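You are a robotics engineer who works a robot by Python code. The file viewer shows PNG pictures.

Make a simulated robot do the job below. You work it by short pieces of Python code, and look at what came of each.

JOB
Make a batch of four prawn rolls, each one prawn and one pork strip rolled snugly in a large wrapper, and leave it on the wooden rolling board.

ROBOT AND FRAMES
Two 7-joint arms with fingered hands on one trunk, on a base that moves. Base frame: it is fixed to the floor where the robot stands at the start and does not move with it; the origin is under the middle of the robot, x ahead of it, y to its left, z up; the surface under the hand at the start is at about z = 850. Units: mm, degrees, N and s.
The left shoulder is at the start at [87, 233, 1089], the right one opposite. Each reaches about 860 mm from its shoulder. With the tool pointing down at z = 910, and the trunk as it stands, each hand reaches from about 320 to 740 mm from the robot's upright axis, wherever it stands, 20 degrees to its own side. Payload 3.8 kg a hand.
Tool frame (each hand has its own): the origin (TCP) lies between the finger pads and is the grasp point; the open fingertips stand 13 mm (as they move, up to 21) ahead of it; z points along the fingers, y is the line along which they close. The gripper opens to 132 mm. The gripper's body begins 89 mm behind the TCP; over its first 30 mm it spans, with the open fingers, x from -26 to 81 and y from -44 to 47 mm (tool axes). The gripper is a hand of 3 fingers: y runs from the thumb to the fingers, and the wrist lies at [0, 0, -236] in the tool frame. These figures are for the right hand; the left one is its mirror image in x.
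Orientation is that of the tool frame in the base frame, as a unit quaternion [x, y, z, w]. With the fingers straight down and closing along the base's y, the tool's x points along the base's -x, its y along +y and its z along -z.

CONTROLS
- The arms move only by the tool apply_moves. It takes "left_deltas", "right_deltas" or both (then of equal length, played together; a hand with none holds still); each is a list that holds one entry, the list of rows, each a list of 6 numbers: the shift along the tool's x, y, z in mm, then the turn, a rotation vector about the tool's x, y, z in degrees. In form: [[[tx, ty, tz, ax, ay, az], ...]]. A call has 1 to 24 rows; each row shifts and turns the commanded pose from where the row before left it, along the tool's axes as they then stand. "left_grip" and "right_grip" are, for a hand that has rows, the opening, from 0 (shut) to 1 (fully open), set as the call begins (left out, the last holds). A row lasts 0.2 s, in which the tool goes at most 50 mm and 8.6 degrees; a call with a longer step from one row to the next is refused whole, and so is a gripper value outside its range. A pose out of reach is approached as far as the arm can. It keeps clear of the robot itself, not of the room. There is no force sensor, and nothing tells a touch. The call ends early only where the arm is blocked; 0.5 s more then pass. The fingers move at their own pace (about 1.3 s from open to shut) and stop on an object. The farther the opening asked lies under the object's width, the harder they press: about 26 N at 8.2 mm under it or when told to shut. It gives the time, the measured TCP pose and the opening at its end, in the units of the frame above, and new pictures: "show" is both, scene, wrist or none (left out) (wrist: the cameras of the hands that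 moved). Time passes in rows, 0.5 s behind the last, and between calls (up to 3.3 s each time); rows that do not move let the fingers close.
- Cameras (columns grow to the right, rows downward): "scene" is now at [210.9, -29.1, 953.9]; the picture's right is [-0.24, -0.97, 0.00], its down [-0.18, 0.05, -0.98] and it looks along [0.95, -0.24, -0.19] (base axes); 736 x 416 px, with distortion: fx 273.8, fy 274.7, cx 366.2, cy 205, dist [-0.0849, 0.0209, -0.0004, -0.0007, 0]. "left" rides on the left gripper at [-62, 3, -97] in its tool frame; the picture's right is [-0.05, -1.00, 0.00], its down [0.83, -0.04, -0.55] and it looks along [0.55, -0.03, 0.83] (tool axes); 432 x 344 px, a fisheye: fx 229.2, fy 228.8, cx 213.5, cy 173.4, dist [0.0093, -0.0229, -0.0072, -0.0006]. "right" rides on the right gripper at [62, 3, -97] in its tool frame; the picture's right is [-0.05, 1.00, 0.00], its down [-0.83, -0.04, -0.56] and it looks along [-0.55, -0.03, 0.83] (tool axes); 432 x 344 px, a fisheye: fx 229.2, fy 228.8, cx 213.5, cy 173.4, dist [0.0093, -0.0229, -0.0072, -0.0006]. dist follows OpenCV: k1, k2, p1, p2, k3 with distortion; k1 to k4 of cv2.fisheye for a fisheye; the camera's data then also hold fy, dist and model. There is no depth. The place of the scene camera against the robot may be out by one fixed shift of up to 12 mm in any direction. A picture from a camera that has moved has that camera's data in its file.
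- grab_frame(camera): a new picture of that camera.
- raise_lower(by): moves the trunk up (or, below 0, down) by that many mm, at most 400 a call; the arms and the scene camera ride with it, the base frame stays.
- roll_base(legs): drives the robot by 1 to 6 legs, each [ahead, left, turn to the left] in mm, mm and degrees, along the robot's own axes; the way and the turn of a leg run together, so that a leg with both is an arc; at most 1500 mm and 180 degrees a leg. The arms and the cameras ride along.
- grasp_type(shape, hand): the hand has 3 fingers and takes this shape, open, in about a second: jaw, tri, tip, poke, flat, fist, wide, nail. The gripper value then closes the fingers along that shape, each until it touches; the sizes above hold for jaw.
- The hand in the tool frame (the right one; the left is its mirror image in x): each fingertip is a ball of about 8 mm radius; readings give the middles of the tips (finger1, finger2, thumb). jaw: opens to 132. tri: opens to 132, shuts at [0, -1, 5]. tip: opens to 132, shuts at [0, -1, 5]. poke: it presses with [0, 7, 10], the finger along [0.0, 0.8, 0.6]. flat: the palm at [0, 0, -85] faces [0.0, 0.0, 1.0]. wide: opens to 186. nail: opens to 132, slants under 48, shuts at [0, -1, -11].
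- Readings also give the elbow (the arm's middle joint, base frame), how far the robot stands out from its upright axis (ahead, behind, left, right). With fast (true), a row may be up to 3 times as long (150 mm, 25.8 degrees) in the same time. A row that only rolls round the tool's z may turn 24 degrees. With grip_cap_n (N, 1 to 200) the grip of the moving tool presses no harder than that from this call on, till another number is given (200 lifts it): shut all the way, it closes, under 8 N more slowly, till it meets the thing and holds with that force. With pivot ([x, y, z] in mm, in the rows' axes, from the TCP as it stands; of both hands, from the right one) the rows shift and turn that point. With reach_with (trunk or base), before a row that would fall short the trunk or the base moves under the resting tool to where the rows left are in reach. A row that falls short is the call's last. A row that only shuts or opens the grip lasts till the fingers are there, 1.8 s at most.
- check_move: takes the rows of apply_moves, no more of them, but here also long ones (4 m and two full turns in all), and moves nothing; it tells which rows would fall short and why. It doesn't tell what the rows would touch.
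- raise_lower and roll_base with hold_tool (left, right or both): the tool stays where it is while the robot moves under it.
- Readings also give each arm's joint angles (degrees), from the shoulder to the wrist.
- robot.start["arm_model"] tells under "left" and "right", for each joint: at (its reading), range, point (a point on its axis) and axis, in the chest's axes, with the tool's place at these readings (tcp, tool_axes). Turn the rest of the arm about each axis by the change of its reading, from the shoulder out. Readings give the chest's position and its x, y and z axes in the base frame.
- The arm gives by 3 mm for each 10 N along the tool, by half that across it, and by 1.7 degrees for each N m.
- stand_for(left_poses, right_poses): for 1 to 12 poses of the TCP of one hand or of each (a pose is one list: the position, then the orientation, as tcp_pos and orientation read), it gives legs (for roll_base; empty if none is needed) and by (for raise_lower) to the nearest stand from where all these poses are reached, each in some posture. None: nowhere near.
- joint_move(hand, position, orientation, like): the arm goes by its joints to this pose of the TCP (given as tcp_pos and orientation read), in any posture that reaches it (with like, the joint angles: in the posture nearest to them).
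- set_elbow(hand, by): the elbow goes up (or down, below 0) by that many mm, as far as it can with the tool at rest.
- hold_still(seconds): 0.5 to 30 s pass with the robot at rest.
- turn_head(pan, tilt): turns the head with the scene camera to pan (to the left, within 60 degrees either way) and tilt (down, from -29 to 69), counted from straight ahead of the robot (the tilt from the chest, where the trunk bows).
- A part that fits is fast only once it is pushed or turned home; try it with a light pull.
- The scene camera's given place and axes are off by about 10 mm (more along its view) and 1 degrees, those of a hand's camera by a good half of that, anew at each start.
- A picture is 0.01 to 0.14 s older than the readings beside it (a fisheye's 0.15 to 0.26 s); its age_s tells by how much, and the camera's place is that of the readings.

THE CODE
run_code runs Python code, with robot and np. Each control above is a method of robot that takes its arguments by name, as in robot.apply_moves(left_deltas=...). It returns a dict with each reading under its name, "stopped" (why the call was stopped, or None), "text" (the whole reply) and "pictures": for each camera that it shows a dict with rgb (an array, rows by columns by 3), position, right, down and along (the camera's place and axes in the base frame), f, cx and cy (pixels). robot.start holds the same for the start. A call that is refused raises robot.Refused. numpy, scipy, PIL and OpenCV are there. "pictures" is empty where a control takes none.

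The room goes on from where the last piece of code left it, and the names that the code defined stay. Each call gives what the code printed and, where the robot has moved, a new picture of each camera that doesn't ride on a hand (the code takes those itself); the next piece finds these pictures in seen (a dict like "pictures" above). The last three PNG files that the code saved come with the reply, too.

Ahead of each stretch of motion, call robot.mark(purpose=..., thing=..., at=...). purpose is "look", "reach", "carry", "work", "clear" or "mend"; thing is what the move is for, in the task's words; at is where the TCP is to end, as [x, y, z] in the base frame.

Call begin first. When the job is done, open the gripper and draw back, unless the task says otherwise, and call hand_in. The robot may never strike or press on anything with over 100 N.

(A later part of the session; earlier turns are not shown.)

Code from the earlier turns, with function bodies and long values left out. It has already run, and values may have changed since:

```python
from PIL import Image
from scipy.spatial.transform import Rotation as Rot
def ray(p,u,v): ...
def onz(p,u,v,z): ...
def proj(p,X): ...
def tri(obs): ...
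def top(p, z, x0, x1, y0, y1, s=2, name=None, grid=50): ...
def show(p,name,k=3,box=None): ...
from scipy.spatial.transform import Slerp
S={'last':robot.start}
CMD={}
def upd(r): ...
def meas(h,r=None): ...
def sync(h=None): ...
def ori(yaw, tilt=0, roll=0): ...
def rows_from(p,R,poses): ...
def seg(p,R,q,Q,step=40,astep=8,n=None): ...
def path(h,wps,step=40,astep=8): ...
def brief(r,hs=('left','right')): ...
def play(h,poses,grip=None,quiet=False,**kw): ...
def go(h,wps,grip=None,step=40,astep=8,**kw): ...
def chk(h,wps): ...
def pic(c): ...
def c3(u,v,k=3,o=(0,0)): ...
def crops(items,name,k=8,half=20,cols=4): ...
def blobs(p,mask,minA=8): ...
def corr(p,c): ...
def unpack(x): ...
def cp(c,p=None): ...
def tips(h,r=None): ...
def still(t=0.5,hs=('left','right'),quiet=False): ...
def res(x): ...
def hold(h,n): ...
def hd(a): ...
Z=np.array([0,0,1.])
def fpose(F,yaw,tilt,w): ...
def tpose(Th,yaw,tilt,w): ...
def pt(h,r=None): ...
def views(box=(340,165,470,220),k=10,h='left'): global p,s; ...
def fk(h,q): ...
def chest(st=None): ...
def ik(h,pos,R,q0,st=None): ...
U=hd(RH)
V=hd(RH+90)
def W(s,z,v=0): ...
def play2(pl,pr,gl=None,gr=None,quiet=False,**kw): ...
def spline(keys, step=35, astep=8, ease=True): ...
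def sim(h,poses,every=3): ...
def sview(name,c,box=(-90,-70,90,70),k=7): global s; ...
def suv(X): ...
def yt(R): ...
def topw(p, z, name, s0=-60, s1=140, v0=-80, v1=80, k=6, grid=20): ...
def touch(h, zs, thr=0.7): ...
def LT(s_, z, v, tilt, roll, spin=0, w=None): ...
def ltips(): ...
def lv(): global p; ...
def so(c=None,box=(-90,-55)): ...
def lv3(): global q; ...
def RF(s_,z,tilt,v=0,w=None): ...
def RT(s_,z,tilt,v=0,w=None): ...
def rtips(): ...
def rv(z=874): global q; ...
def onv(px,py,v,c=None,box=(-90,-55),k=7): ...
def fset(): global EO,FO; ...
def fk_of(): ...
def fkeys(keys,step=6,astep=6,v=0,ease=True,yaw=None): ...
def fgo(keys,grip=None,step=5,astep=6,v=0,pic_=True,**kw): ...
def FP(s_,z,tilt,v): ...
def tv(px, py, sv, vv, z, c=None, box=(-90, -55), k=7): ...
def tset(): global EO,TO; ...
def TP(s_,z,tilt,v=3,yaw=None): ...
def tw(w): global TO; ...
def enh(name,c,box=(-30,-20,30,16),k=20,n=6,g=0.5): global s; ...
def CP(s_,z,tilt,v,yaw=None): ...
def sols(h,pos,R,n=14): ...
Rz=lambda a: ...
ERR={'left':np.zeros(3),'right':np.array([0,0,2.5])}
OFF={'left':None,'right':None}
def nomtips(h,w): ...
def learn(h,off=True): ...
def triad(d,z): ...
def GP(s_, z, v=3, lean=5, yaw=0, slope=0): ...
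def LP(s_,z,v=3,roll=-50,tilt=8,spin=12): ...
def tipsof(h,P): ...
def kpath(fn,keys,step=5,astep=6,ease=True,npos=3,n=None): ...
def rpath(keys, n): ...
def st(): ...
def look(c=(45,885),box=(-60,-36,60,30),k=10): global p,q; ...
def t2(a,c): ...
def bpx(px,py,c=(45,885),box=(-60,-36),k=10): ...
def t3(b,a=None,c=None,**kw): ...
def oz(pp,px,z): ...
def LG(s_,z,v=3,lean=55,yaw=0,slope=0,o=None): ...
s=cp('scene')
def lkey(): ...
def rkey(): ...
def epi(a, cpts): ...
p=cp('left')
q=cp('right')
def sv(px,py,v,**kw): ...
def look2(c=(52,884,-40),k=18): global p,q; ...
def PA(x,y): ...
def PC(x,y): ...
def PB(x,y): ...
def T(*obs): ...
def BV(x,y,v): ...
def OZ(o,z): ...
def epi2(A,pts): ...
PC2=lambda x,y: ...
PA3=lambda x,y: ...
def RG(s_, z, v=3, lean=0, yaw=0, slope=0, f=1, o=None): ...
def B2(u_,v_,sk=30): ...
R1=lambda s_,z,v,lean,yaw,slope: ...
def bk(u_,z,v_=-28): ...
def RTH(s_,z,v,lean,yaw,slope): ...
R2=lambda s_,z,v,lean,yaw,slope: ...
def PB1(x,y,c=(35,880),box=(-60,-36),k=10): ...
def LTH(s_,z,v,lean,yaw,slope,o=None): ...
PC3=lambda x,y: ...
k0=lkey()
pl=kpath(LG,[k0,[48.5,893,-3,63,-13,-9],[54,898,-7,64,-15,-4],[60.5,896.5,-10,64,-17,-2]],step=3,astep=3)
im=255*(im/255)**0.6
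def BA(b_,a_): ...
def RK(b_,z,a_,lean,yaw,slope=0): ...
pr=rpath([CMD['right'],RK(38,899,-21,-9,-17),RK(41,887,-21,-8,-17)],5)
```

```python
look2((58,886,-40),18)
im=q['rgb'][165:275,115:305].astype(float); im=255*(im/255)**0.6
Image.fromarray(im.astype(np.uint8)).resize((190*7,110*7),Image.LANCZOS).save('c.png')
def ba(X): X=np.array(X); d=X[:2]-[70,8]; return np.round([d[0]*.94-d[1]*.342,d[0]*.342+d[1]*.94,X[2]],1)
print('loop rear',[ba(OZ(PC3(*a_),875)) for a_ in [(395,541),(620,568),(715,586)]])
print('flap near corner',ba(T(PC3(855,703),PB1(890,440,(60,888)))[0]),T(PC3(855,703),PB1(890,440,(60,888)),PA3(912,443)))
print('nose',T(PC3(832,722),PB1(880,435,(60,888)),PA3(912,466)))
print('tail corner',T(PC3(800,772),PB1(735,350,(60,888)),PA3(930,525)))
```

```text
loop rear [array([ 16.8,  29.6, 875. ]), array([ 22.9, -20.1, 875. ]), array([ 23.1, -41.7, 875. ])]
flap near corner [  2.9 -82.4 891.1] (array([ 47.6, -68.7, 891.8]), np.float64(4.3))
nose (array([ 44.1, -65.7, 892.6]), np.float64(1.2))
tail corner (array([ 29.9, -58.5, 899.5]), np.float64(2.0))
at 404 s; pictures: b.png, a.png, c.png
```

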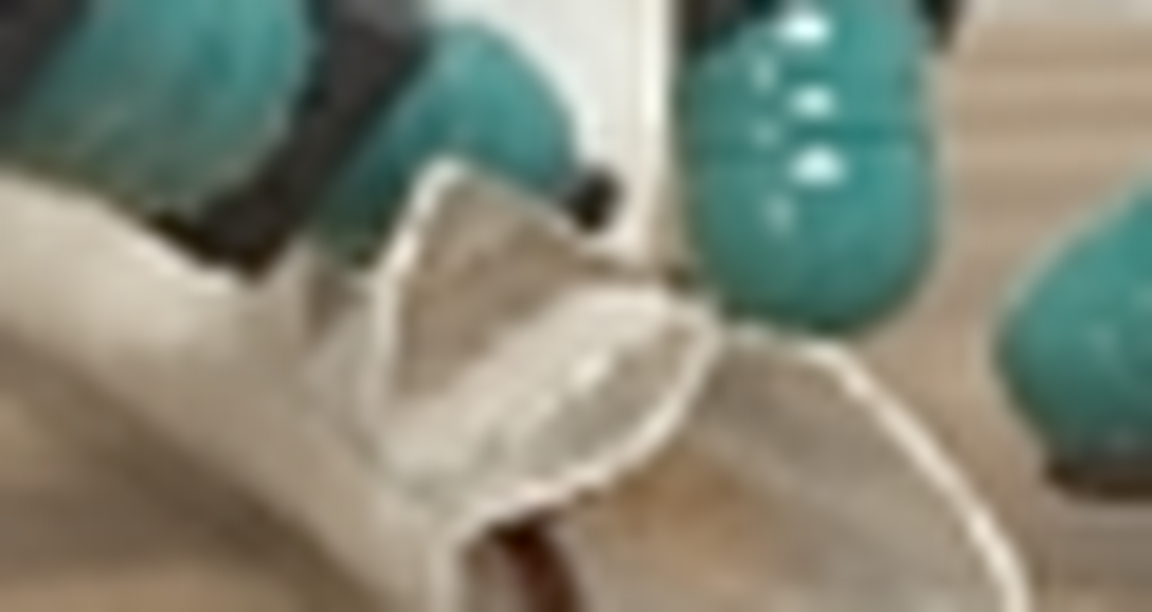

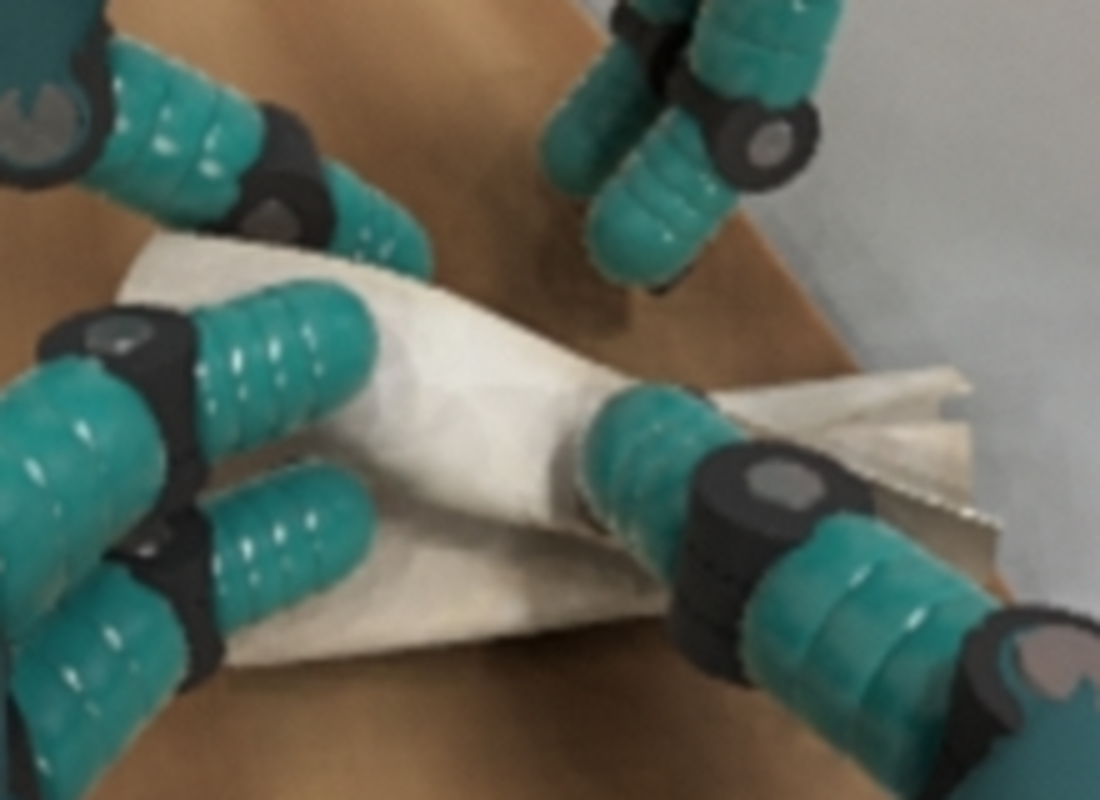

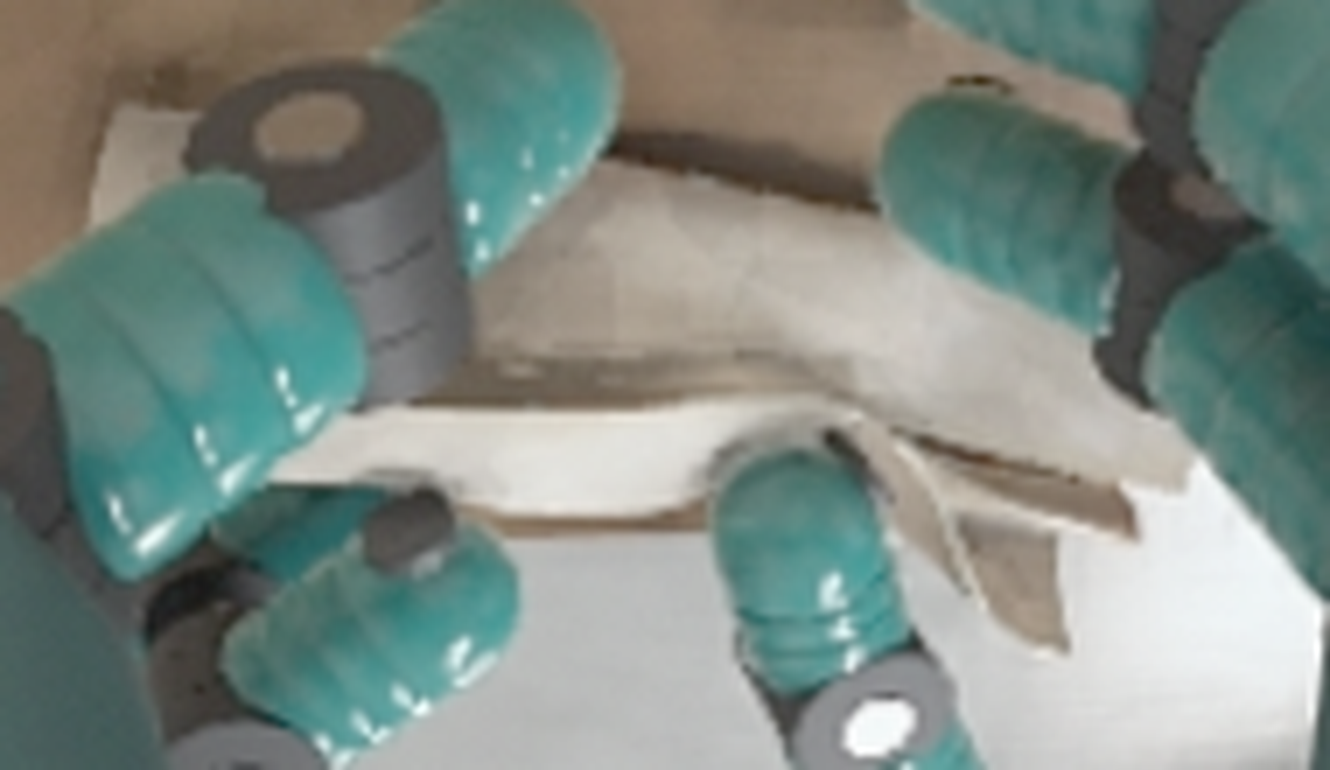

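```python
learn('right'); 
robot.mark(purpose='work',thing='short flap under the long end of the wrapper',at=W(78,890,-19).tolist())
pr=kpath(RK,[[41,887,-22,-8,-17,0],[32,893,-22,-8,-17,0],[23,894,-22,-8,-17,0],[19.5,890.5,-22,-8,-17,0],[15.5,890,-22,-8,-17,0]],step=3)
print(len(pr),tipsof('right',pr[-1]))
play('right',pr,quiet=True); st(); look2((56,886,-40),18)
im=q['rgb'][130:260,105:305].astype(float); im=255*(im/255)**0.6
Image.fromarray(im.astype(np.uint8)).resize((200*6,130*6),Image.LANCZOS).save('c.png')
```

```text
11 [[94.5, -41.2, 886.7], [70.1, -40.7, 890.0], [84.0, 4.7, 890.0]]
L [[71.6, 0.3, 915.6], [62.9, 9.1, 895.3], [53.1, -28.8, 896.8]] w 22.4 d [0.1 0.4 0.6] elb [466.8, 111.6, 1002.5]
R [[93.4, -41.3, 887.7], [68.7, -40.0, 891.3], [82.5, 5.4, 891.2]] w 29.3 d [-1.6 -0.4  3. ] elb [256.7, -524.7, 1185.3]
at 407 s; pictures: scene, b.png, a.png, c.png
```

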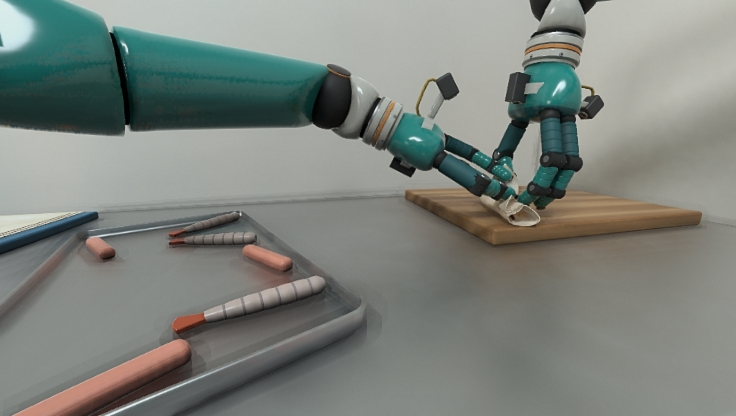

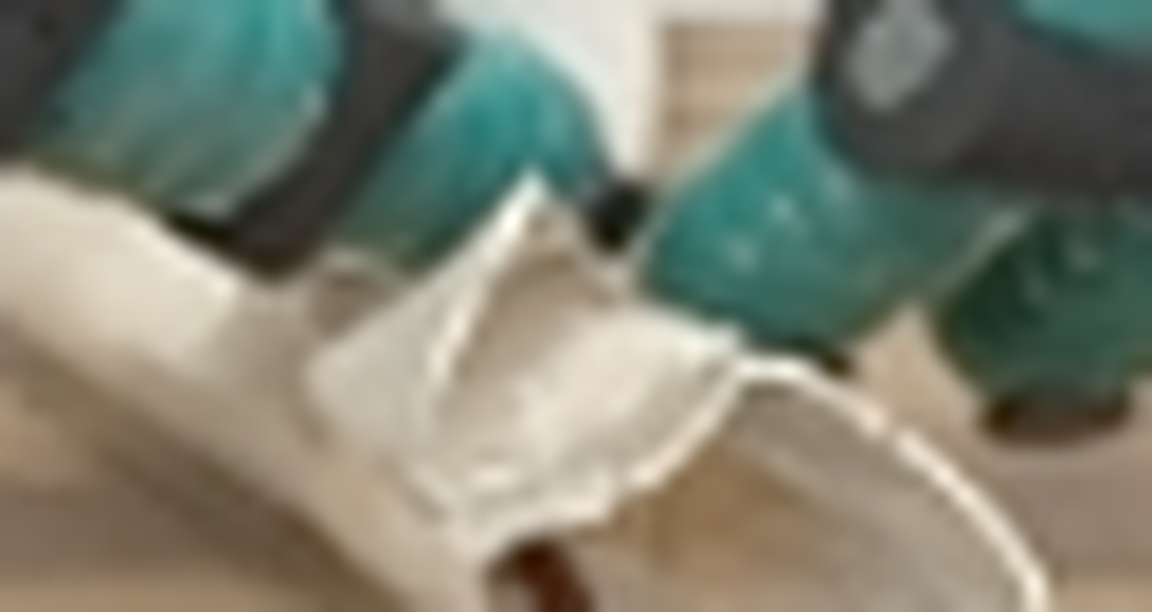

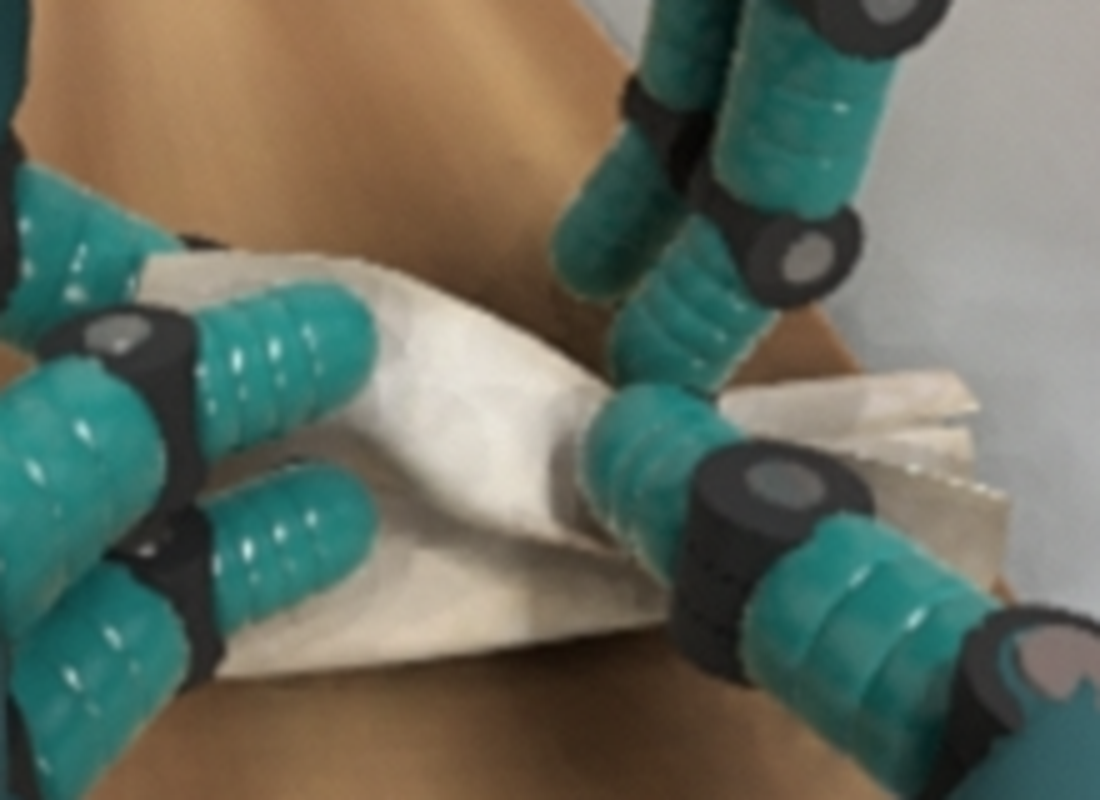

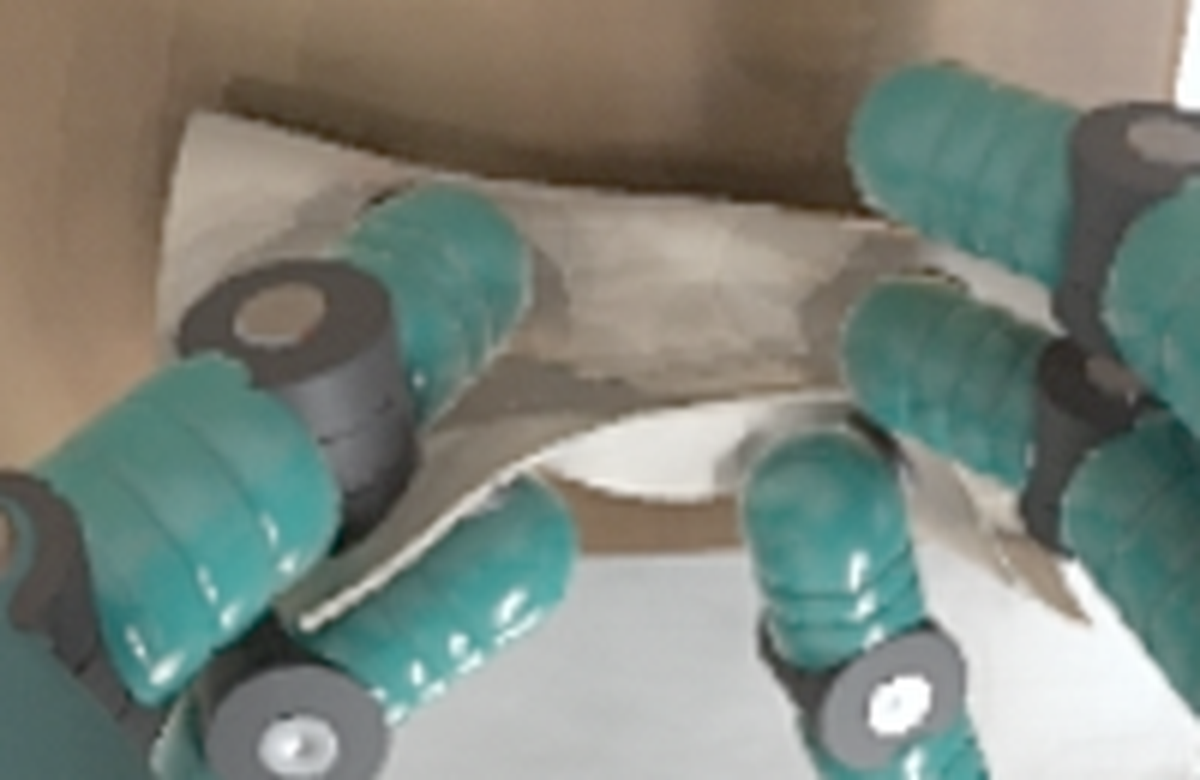

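```python
PC6=lambda x,y:(q,105+(x+.5)/6-.5,130+(y+.5)/6-.5)
print('loop rear',[ba(OZ(PC6(*a_),875)) for a_ in [(200,112),(400,160),(560,182),(700,195),(850,212)]])
print('wall foot',[ba(OZ(PA(*a_),874)) for a_ in [(225,678),(450,660),(660,625)]])
print('flap corner',T(PA(978,405),PB(738,372)),'nose',T(PA(970,430),PB(735,335)),'tail corner',T(PA(1008,495),PB(535,178),PC6(1088,622)))
for h in ('left','right'): print([ba(suv(x)) for x in tips(h)])
sview('b.png',W(60,885,-20),(-45,-28,45,28),13)
```

```text
loop rear [array([ 13.2,  28.6, 875. ]), array([ 12.7,   7.4, 875. ]), array([ 14.5,  -9. , 875. ]), array([ 16.9, -23.2, 875. ]), array([ 19.3, -39. , 875. ])]
wall foot [array([-15.7,  18.9, 874. ]), array([-15.3, -11.7, 874. ]), array([-13. , -38.4, 874. ])]
flap corner (array([ 44.7, -66.7, 891.5]), np.float64(1.7)) nose (array([ 43.6, -64.9, 892.3]), np.float64(0.3)) tail corner (array([ 31.8, -61.2, 900.2]), np.float64(1.6))
[array([  4.1,  -6.7, 915.6]), array([ -7. ,  -1.4, 895.3]), array([ -3.3, -40.4, 896.8])]
[array([ 38.9, -38.4, 887.7]), array([ 15.2, -45.6, 891.3]), array([ 12.6,   1.9, 891.2])]
at 407 s; pictures: b.png
```

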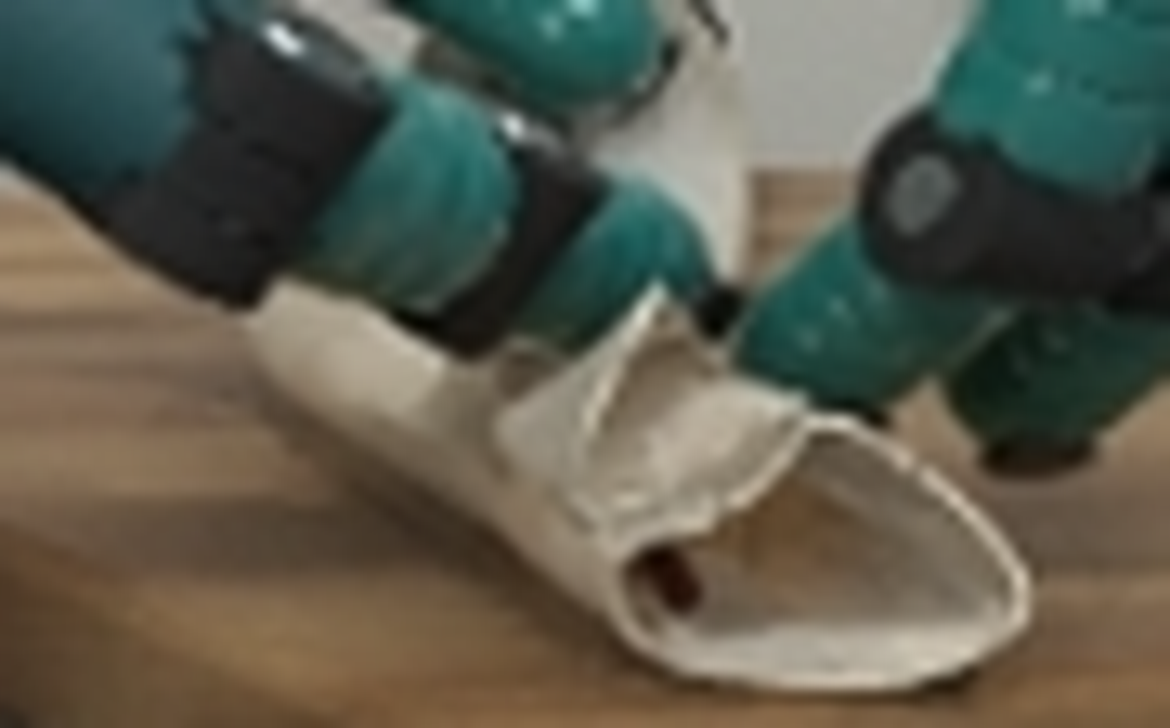

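```python
ERR['right']=np.array([-1.6,-0.4,3.]); OFF['right']=nomtips('right',52)
Rc=CMD['right']; Rn=RK(14,889.8,-33,-8,-19.5,2)
print([ba(x) for x in tipsof('right',Rn)])
sl=Slerp([0,1],Rot.concatenate([Rc[1],Rn[1]]))
pr=[(Rc[0]+(Rn[0]-Rc[0])*t_,sl(t_)) for t_ in (0.7,1.0)]
play('right',pr,grip=52/132,quiet=True); st()
def look3(c=(60,885,-20)):
    global p,q,s
    p=cp('left'); q=cp('right'); sview('b.png',W(*c),(-45,-28,45,28),13); S['b3']=c
    im=q['rgb'][130:260,105:305].astype(float); im=255*(im/255)**0.6
    Image.fromarray(im.astype(np.uint8)).resize((200*6,130*6),Image.LANCZOS).save('c.png'); show(p,'a.png',5,(110,70,330,230))
def PB3(x,y): return PB1(x,y,S['b3'],(-45,-28),13)
look3()
```

```text
[array([ 38.1, -63.8, 885.3]), array([ 14.3, -68.3, 888.6]), array([ 13.7,   2.3, 891. ])]
L [[72.1, 0.2, 915.4], [64.6, 10.3, 895.0], [53.6, -28.9, 896.6]] w 22.3 d [0.3 0.9 0.8] elb [466.8, 111.6, 1002.5]
R [[84.8, -64.8, 884.3], [61.5, -60.4, 887.0], [85.5, 9.9, 891.7]] w 57.4 d [-1.   0.5  3.8] elb [242.7, -529.7, 1182.8]
at 408 s; pictures: scene, b.png, c.png, a.png
```

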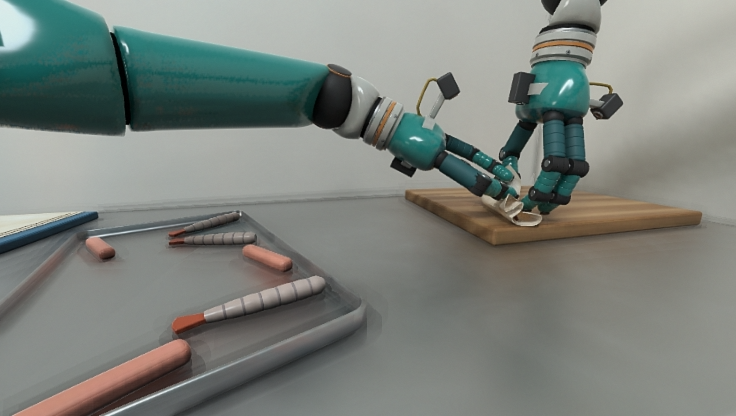

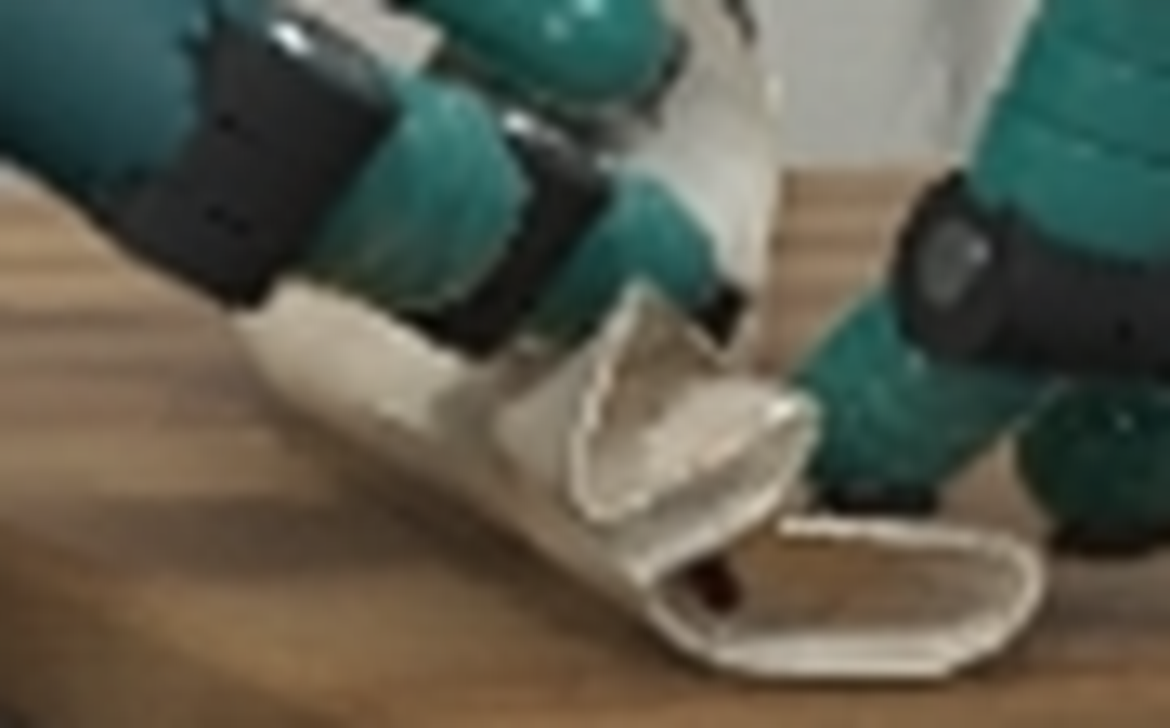

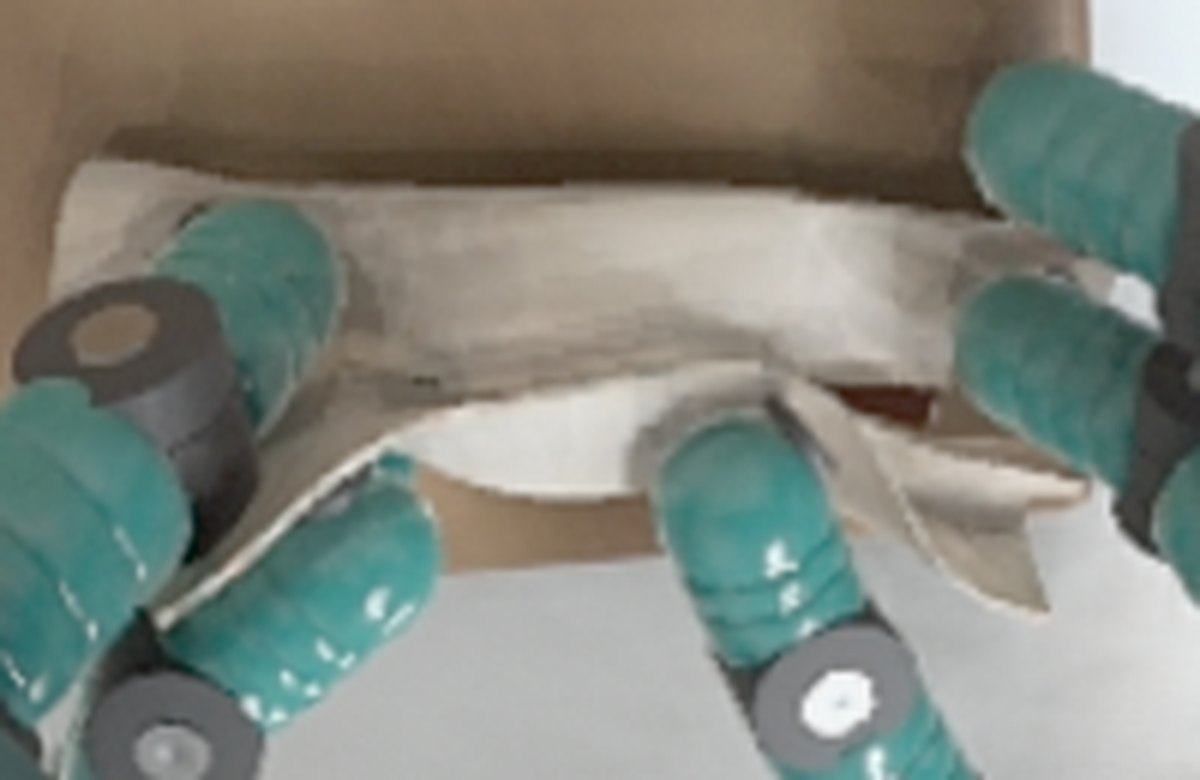

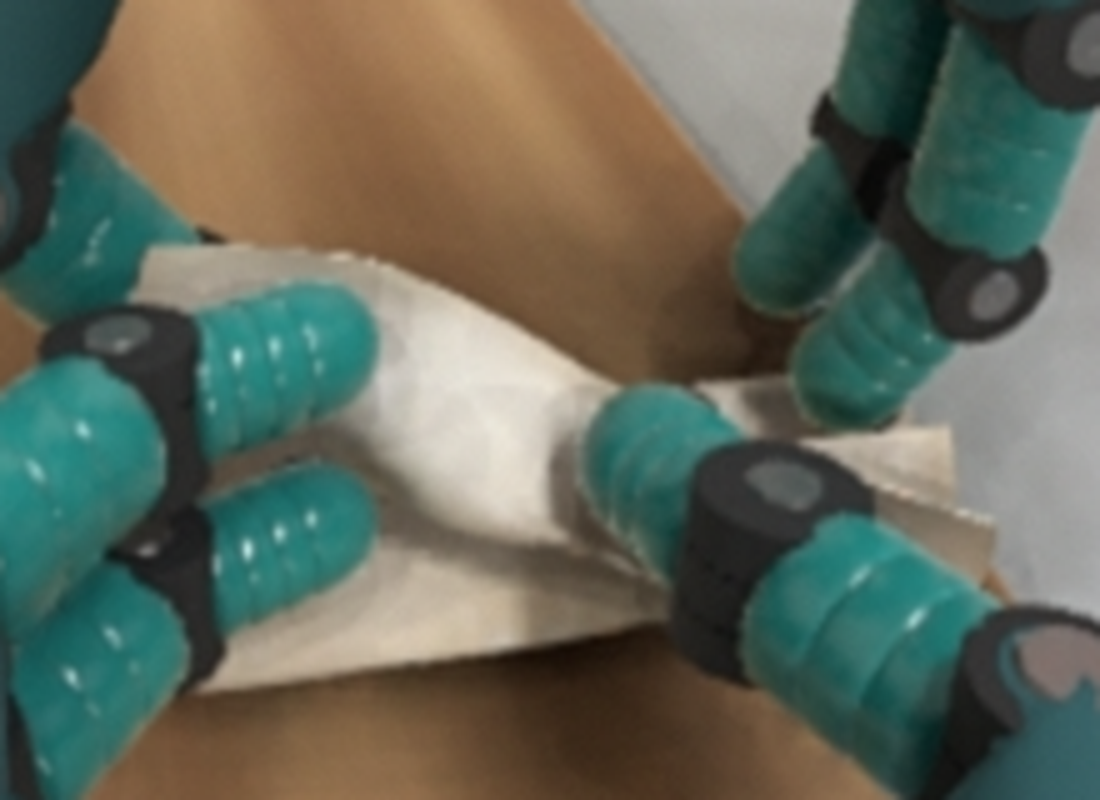

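```python
def LK(b_,z,a_,lean,yaw,slope=0): s_,v_=BA(b_,a_); return LG(s_,z,v_,lean,yaw,slope)
learn('left',off=False); ERR['right']=np.array([-1.,0.5,3.5])
robot.mark(purpose='work',thing='prawn roll (roll the flap edge under the prawn)',at=W(54,890,-21).tolist())
n=10
pl=kpath(LK,[[-4.2,895.8,-20.3,64,-16.5,-2.3],[-8.5,894,-20.3,64,-16.5,-3],[-16.5,892.7,-20.3,64,-16,-3],[-24.5,889.3,-20.3,64,-15.5,-2.5],[-31.7,884,-20.3,64,-15,-1.5]],n=n)
pr=kpath(RK,[[15.3,889.6,-32,-8,-19.5,2.5],[9,889.7,-32,-8,-21.5,1.5],[2,890,-32,-8,-23.8,0.8],[-5,890.2,-32,-8,-26,0.5]],n=n)
for a_,b_ in zip(pl,pr): print([ba(x).tolist() for x in tipsof('left',a_)][1:],[ba(x).tolist() for x in tipsof('right',b_)][1:])
play2(pl,pr,quiet=True); st(); look3((52,885,-20))
```

```text
[[-8.2, 0.6, 893.4], [-5.7, -41.2, 895.6]] [[13.2, -67.4, 888.3], [13.4, 3.3, 890.9]]
[[-11.2, 0.6, 892.6], [-8.6, -41.2, 894.8]] [[10.8, -67.3, 888.5], [11.7, 3.3, 890.8]]
[[-14.3, 0.7, 892.2], [-11.6, -41.3, 894.4]] [[8.3, -67.3, 888.8], [10.1, 3.2, 890.6]]
[[-17.4, 0.6, 891.7], [-14.5, -41.2, 893.9]] [[5.9, -67.4, 889.0], [8.5, 3.3, 890.6]]
[[-20.4, 0.7, 890.9], [-17.4, -41.2, 893.1]] [[3.4, -67.3, 889.2], [6.9, 3.3, 890.5]]
[[-23.2, 0.6, 889.8], [-20.1, -41.3, 891.8]] [[1.0, -67.3, 889.4], [5.2, 3.3, 890.5]]
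[[-26.0, 0.7, 888.5], [-22.7, -41.2, 890.3]] [[-1.4, -67.2, 889.6], [3.6, 3.2, 890.5]]
[[-28.7, 0.6, 887.0], [-25.2, -41.2, 888.6]] [[-3.9, -67.2, 889.7], [2.0, 3.2, 890.5]]
[[-31.2, 0.7, 885.3], [-27.7, -41.3, 886.7]] [[-6.3, -67.2, 889.8], [0.3, 3.2, 890.5]]
[[-33.6, 0.7, 883.4], [-29.9, -41.2, 884.6]] [[-8.7, -67.1, 889.9], [-1.4, 3.1, 890.5]]
L [[47.0, 9.1, 905.7], [37.6, 17.4, 884.9], [28.8, -19.5, 887.1]] w 20.6 d [ 1.3  1.  -1.2] elb [477.1, 142.6, 996.4]
R [[66.9, -43.8, 889.8], [44.8, -37.2, 892.7], [67.3, -0.7, 893.2]] w 25.5 d [0.2 1.1 0.6] elb [263.7, -521.3, 1182.8]
at 410 s; pictures: scene, b.png, c.png, a.png
```

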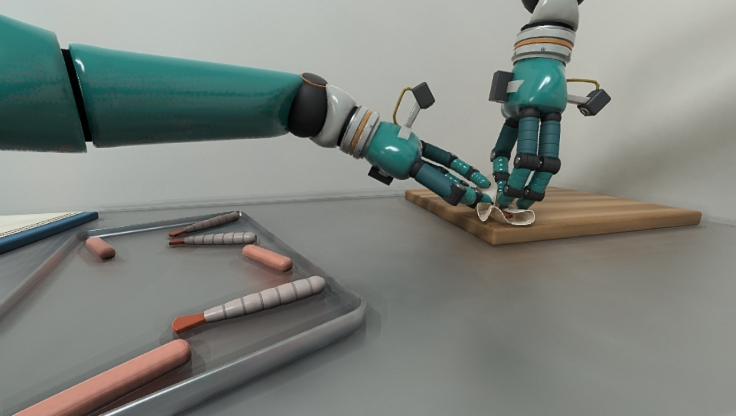

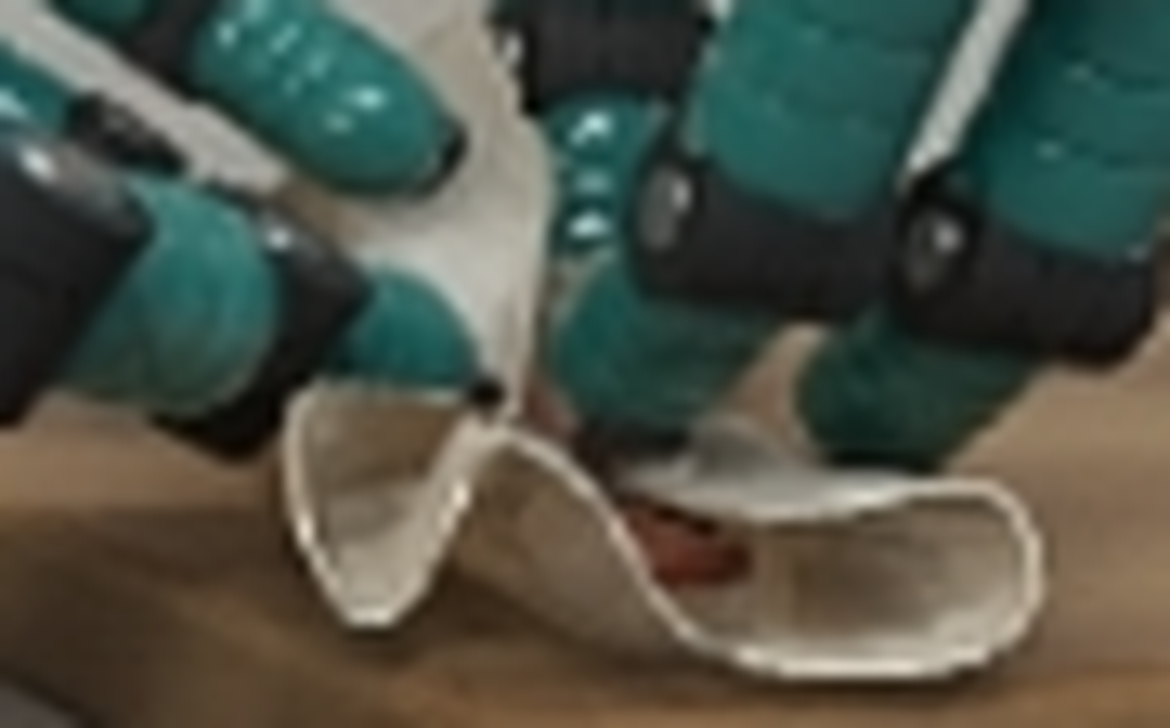

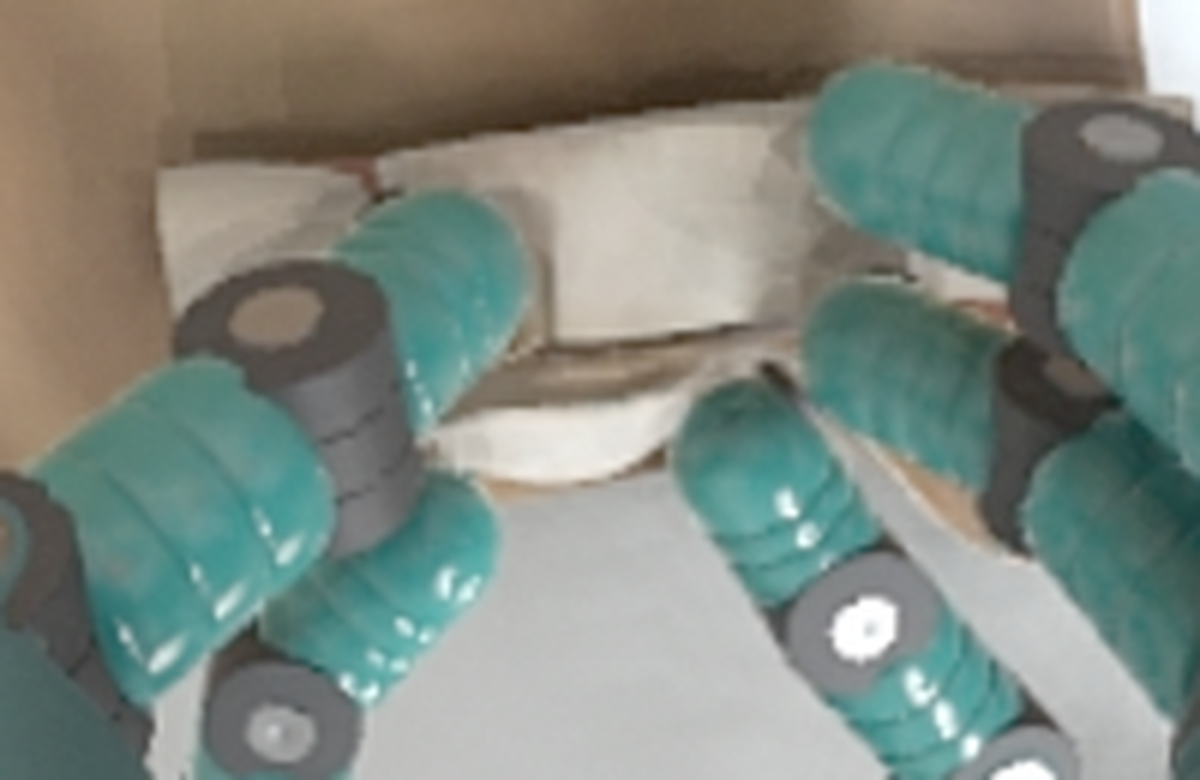

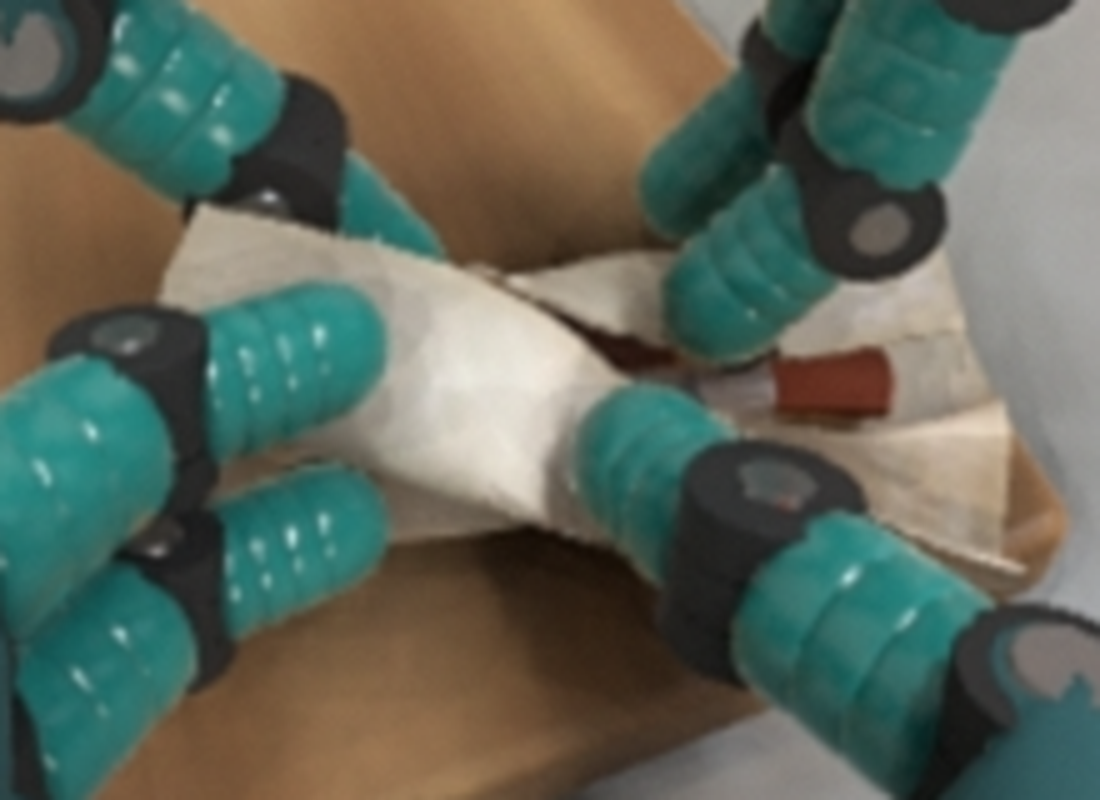

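```python
print('loop rear',[ba(OZ(PC6(*a_),875)) for a_ in [(160,170),(370,160),(600,118),(800,97),(1185,100)]])
for z in (882,886): print('flap edge',z,[ba(OZ(PC6(*a_),z)) for a_ in [(555,345),(680,338),(780,322)]],[ba(OZ(PA(*a_),z)) for a_ in [(510,280),(600,325),(770,345),(962,328)]])
print('prawn tail',ba(T(PA(890,380),PB3(748,560))[0]),ba(OZ(PA(778,385),874)),ba(OZ(PA(700,392),875)))
print('wall foot',[ba(OZ(PA(*a_),874)) for a_ in [(390,542),(530,527)]])
print('crease near',ba(T(PA(1005,402),PB3(510,432))[0]),'corner',ba(T(PA(1022,570),PB3(295,395))[0]),'flap corner',T(PA(962,328),PB3(790,520)))
for h in ('left','right'): print([ba(suv(x)) for x in tips(h)])
show(q,'c.png',3); show(p,'a.png',3)
```

```text
loop rear [array([ -1. ,  23.7, 875. ]), array([  0.8,   0.3, 875. ]), array([  6.8, -23.2, 875. ]), array([ 10. , -42.5, 875. ]), array([ 12.2, -81.8, 875. ])]
flap edge 882 [array([-17.8, -18.7, 882. ]), array([-16.2, -32. , 882. ]), array([-13.4, -42.2, 882. ])] [array([  6.4, -22.2, 882. ]), array([ -3. , -34.1, 882. ]), array([ -8.6, -55.4, 882. ]), array([ -7.9, -80.5, 882. ])]
flap edge 886 [array([-13.8, -19.2, 886. ]), array([-12.3, -31.8, 886. ]), array([ -9.6, -41.7, 886. ])] [array([  2.7, -22.9, 886. ]), array([ -6.4, -34.4, 886. ]), array([-11.7, -54.9, 886. ]), array([-11. , -79.2, 886. ])]
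prawn tail [ -8.2 -71.6 876. ] [ -9.  -56.5 874. ] [ -9.9 -46.2 875. ]
wall foot [array([-28.3,  -5.8, 874. ]), array([-27.6, -23.8, 874. ])]
crease near [-27.6 -80.  890.3] corner [-46.4 -77.9 891.2] flap corner (array([ 35.6, -65.2, 882.4]), np.float64(0.7))
[array([-22. ,  -6.8, 905.7]), array([-33.7,  -2.2, 884.9]), array([-29.3, -40. , 887.1])]
[array([ 14.8, -49.7, 889.8]), array([ -8.2, -51.1, 892.7]), array([  0.4,  -9.1, 893.2])]
at 410 s; pictures: c.png, a.png
```

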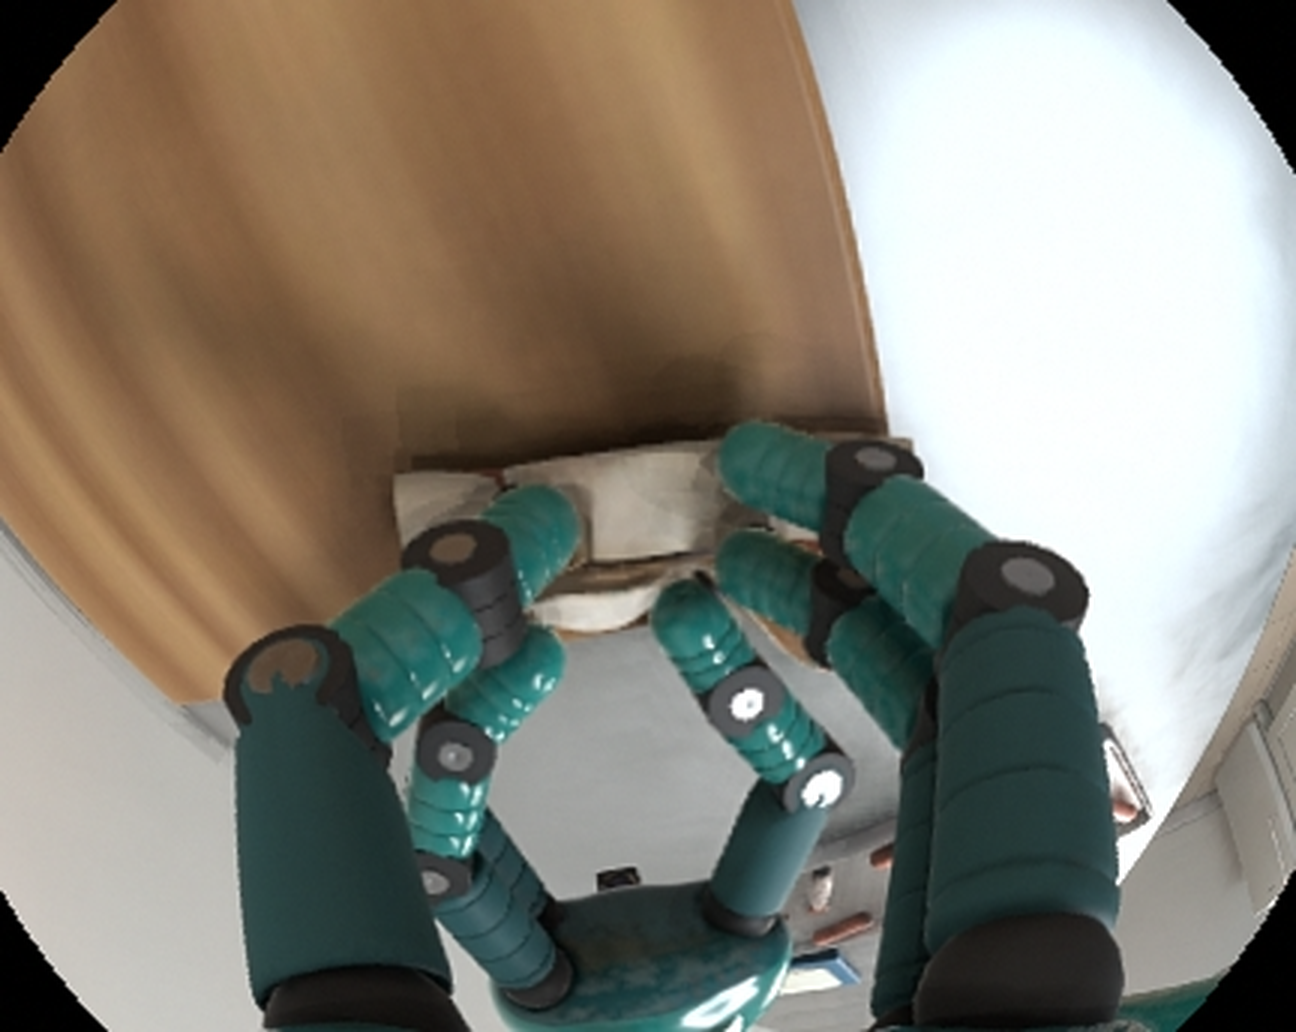

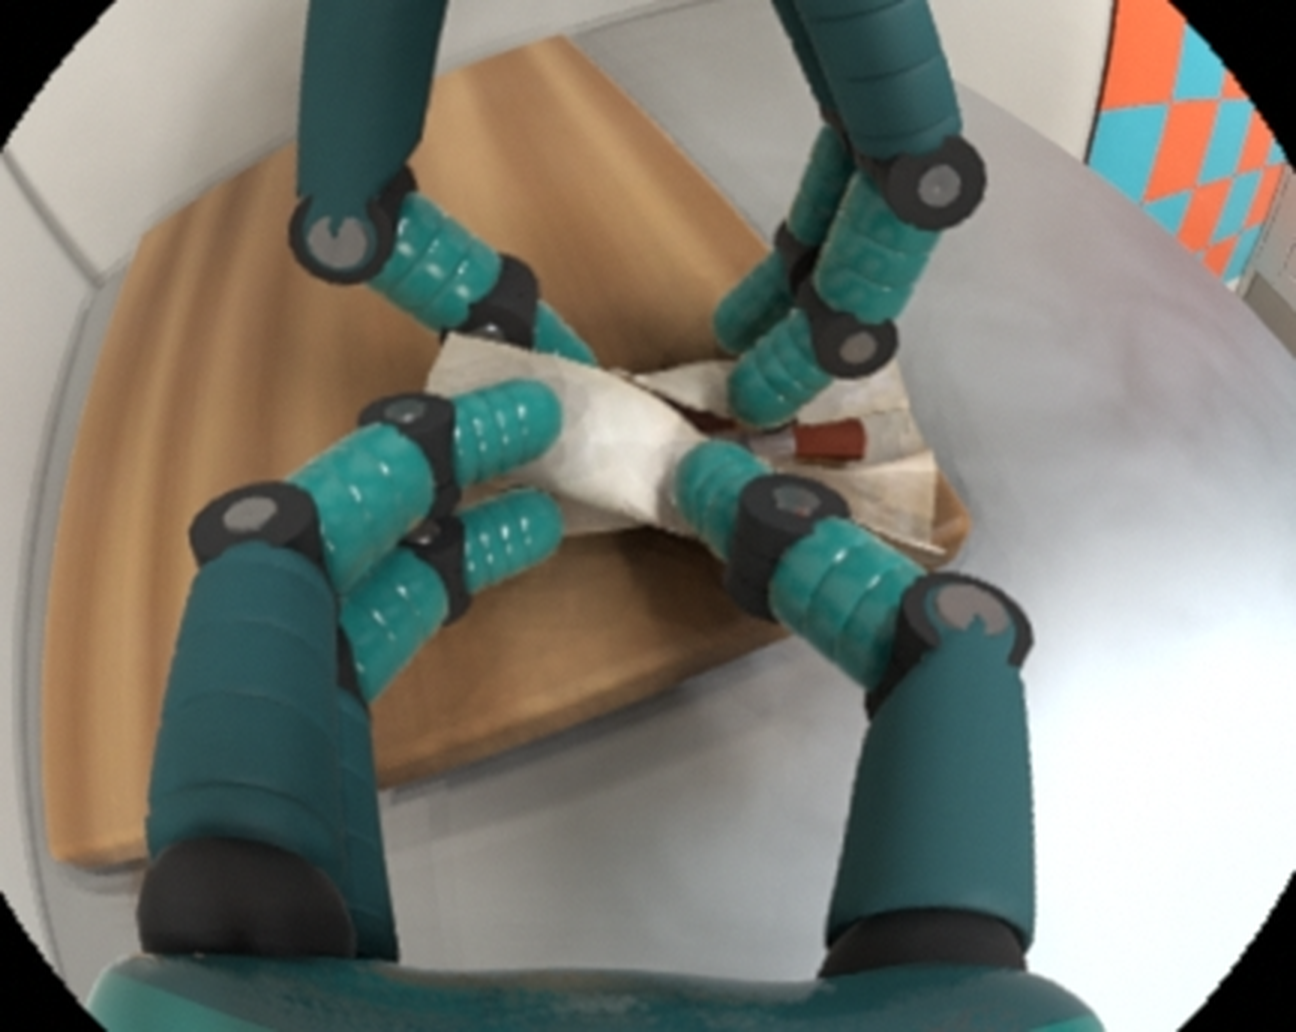

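```python
robot.mark(purpose='mend',thing='short flap of the wrapper',at=W(80,908,-28).tolist())
Rc=CMD['right']; bdir=0.94*U-0.342*V
pr=rpath([Rc,(Rc[0]+9*Z+2*bdir,Rc[1]),(Rc[0]+18*Z+22*bdir,Rc[1])],5)
play('right',pr,quiet=True); st(); look3((52,885,-20)); show(q,'c.png',5,(90,120,330,290))
```

```text
L [[47.7, 8.0, 905.3], [38.3, 16.3, 884.4], [29.5, -20.7, 886.8]] w 20.6 d [ 2.5  1.5 -0.8] elb [477.1, 142.6, 996.4]
R [[82.8, -63.7, 905.9], [58.8, -57.0, 908.6], [89.4, 5.0, 909.4]] w 51.6 d [-2.2 -0.2  2.6] elb [244.1, -529.9, 1186.1]
at 412 s; pictures: scene, b.png, a.png, c.png
```

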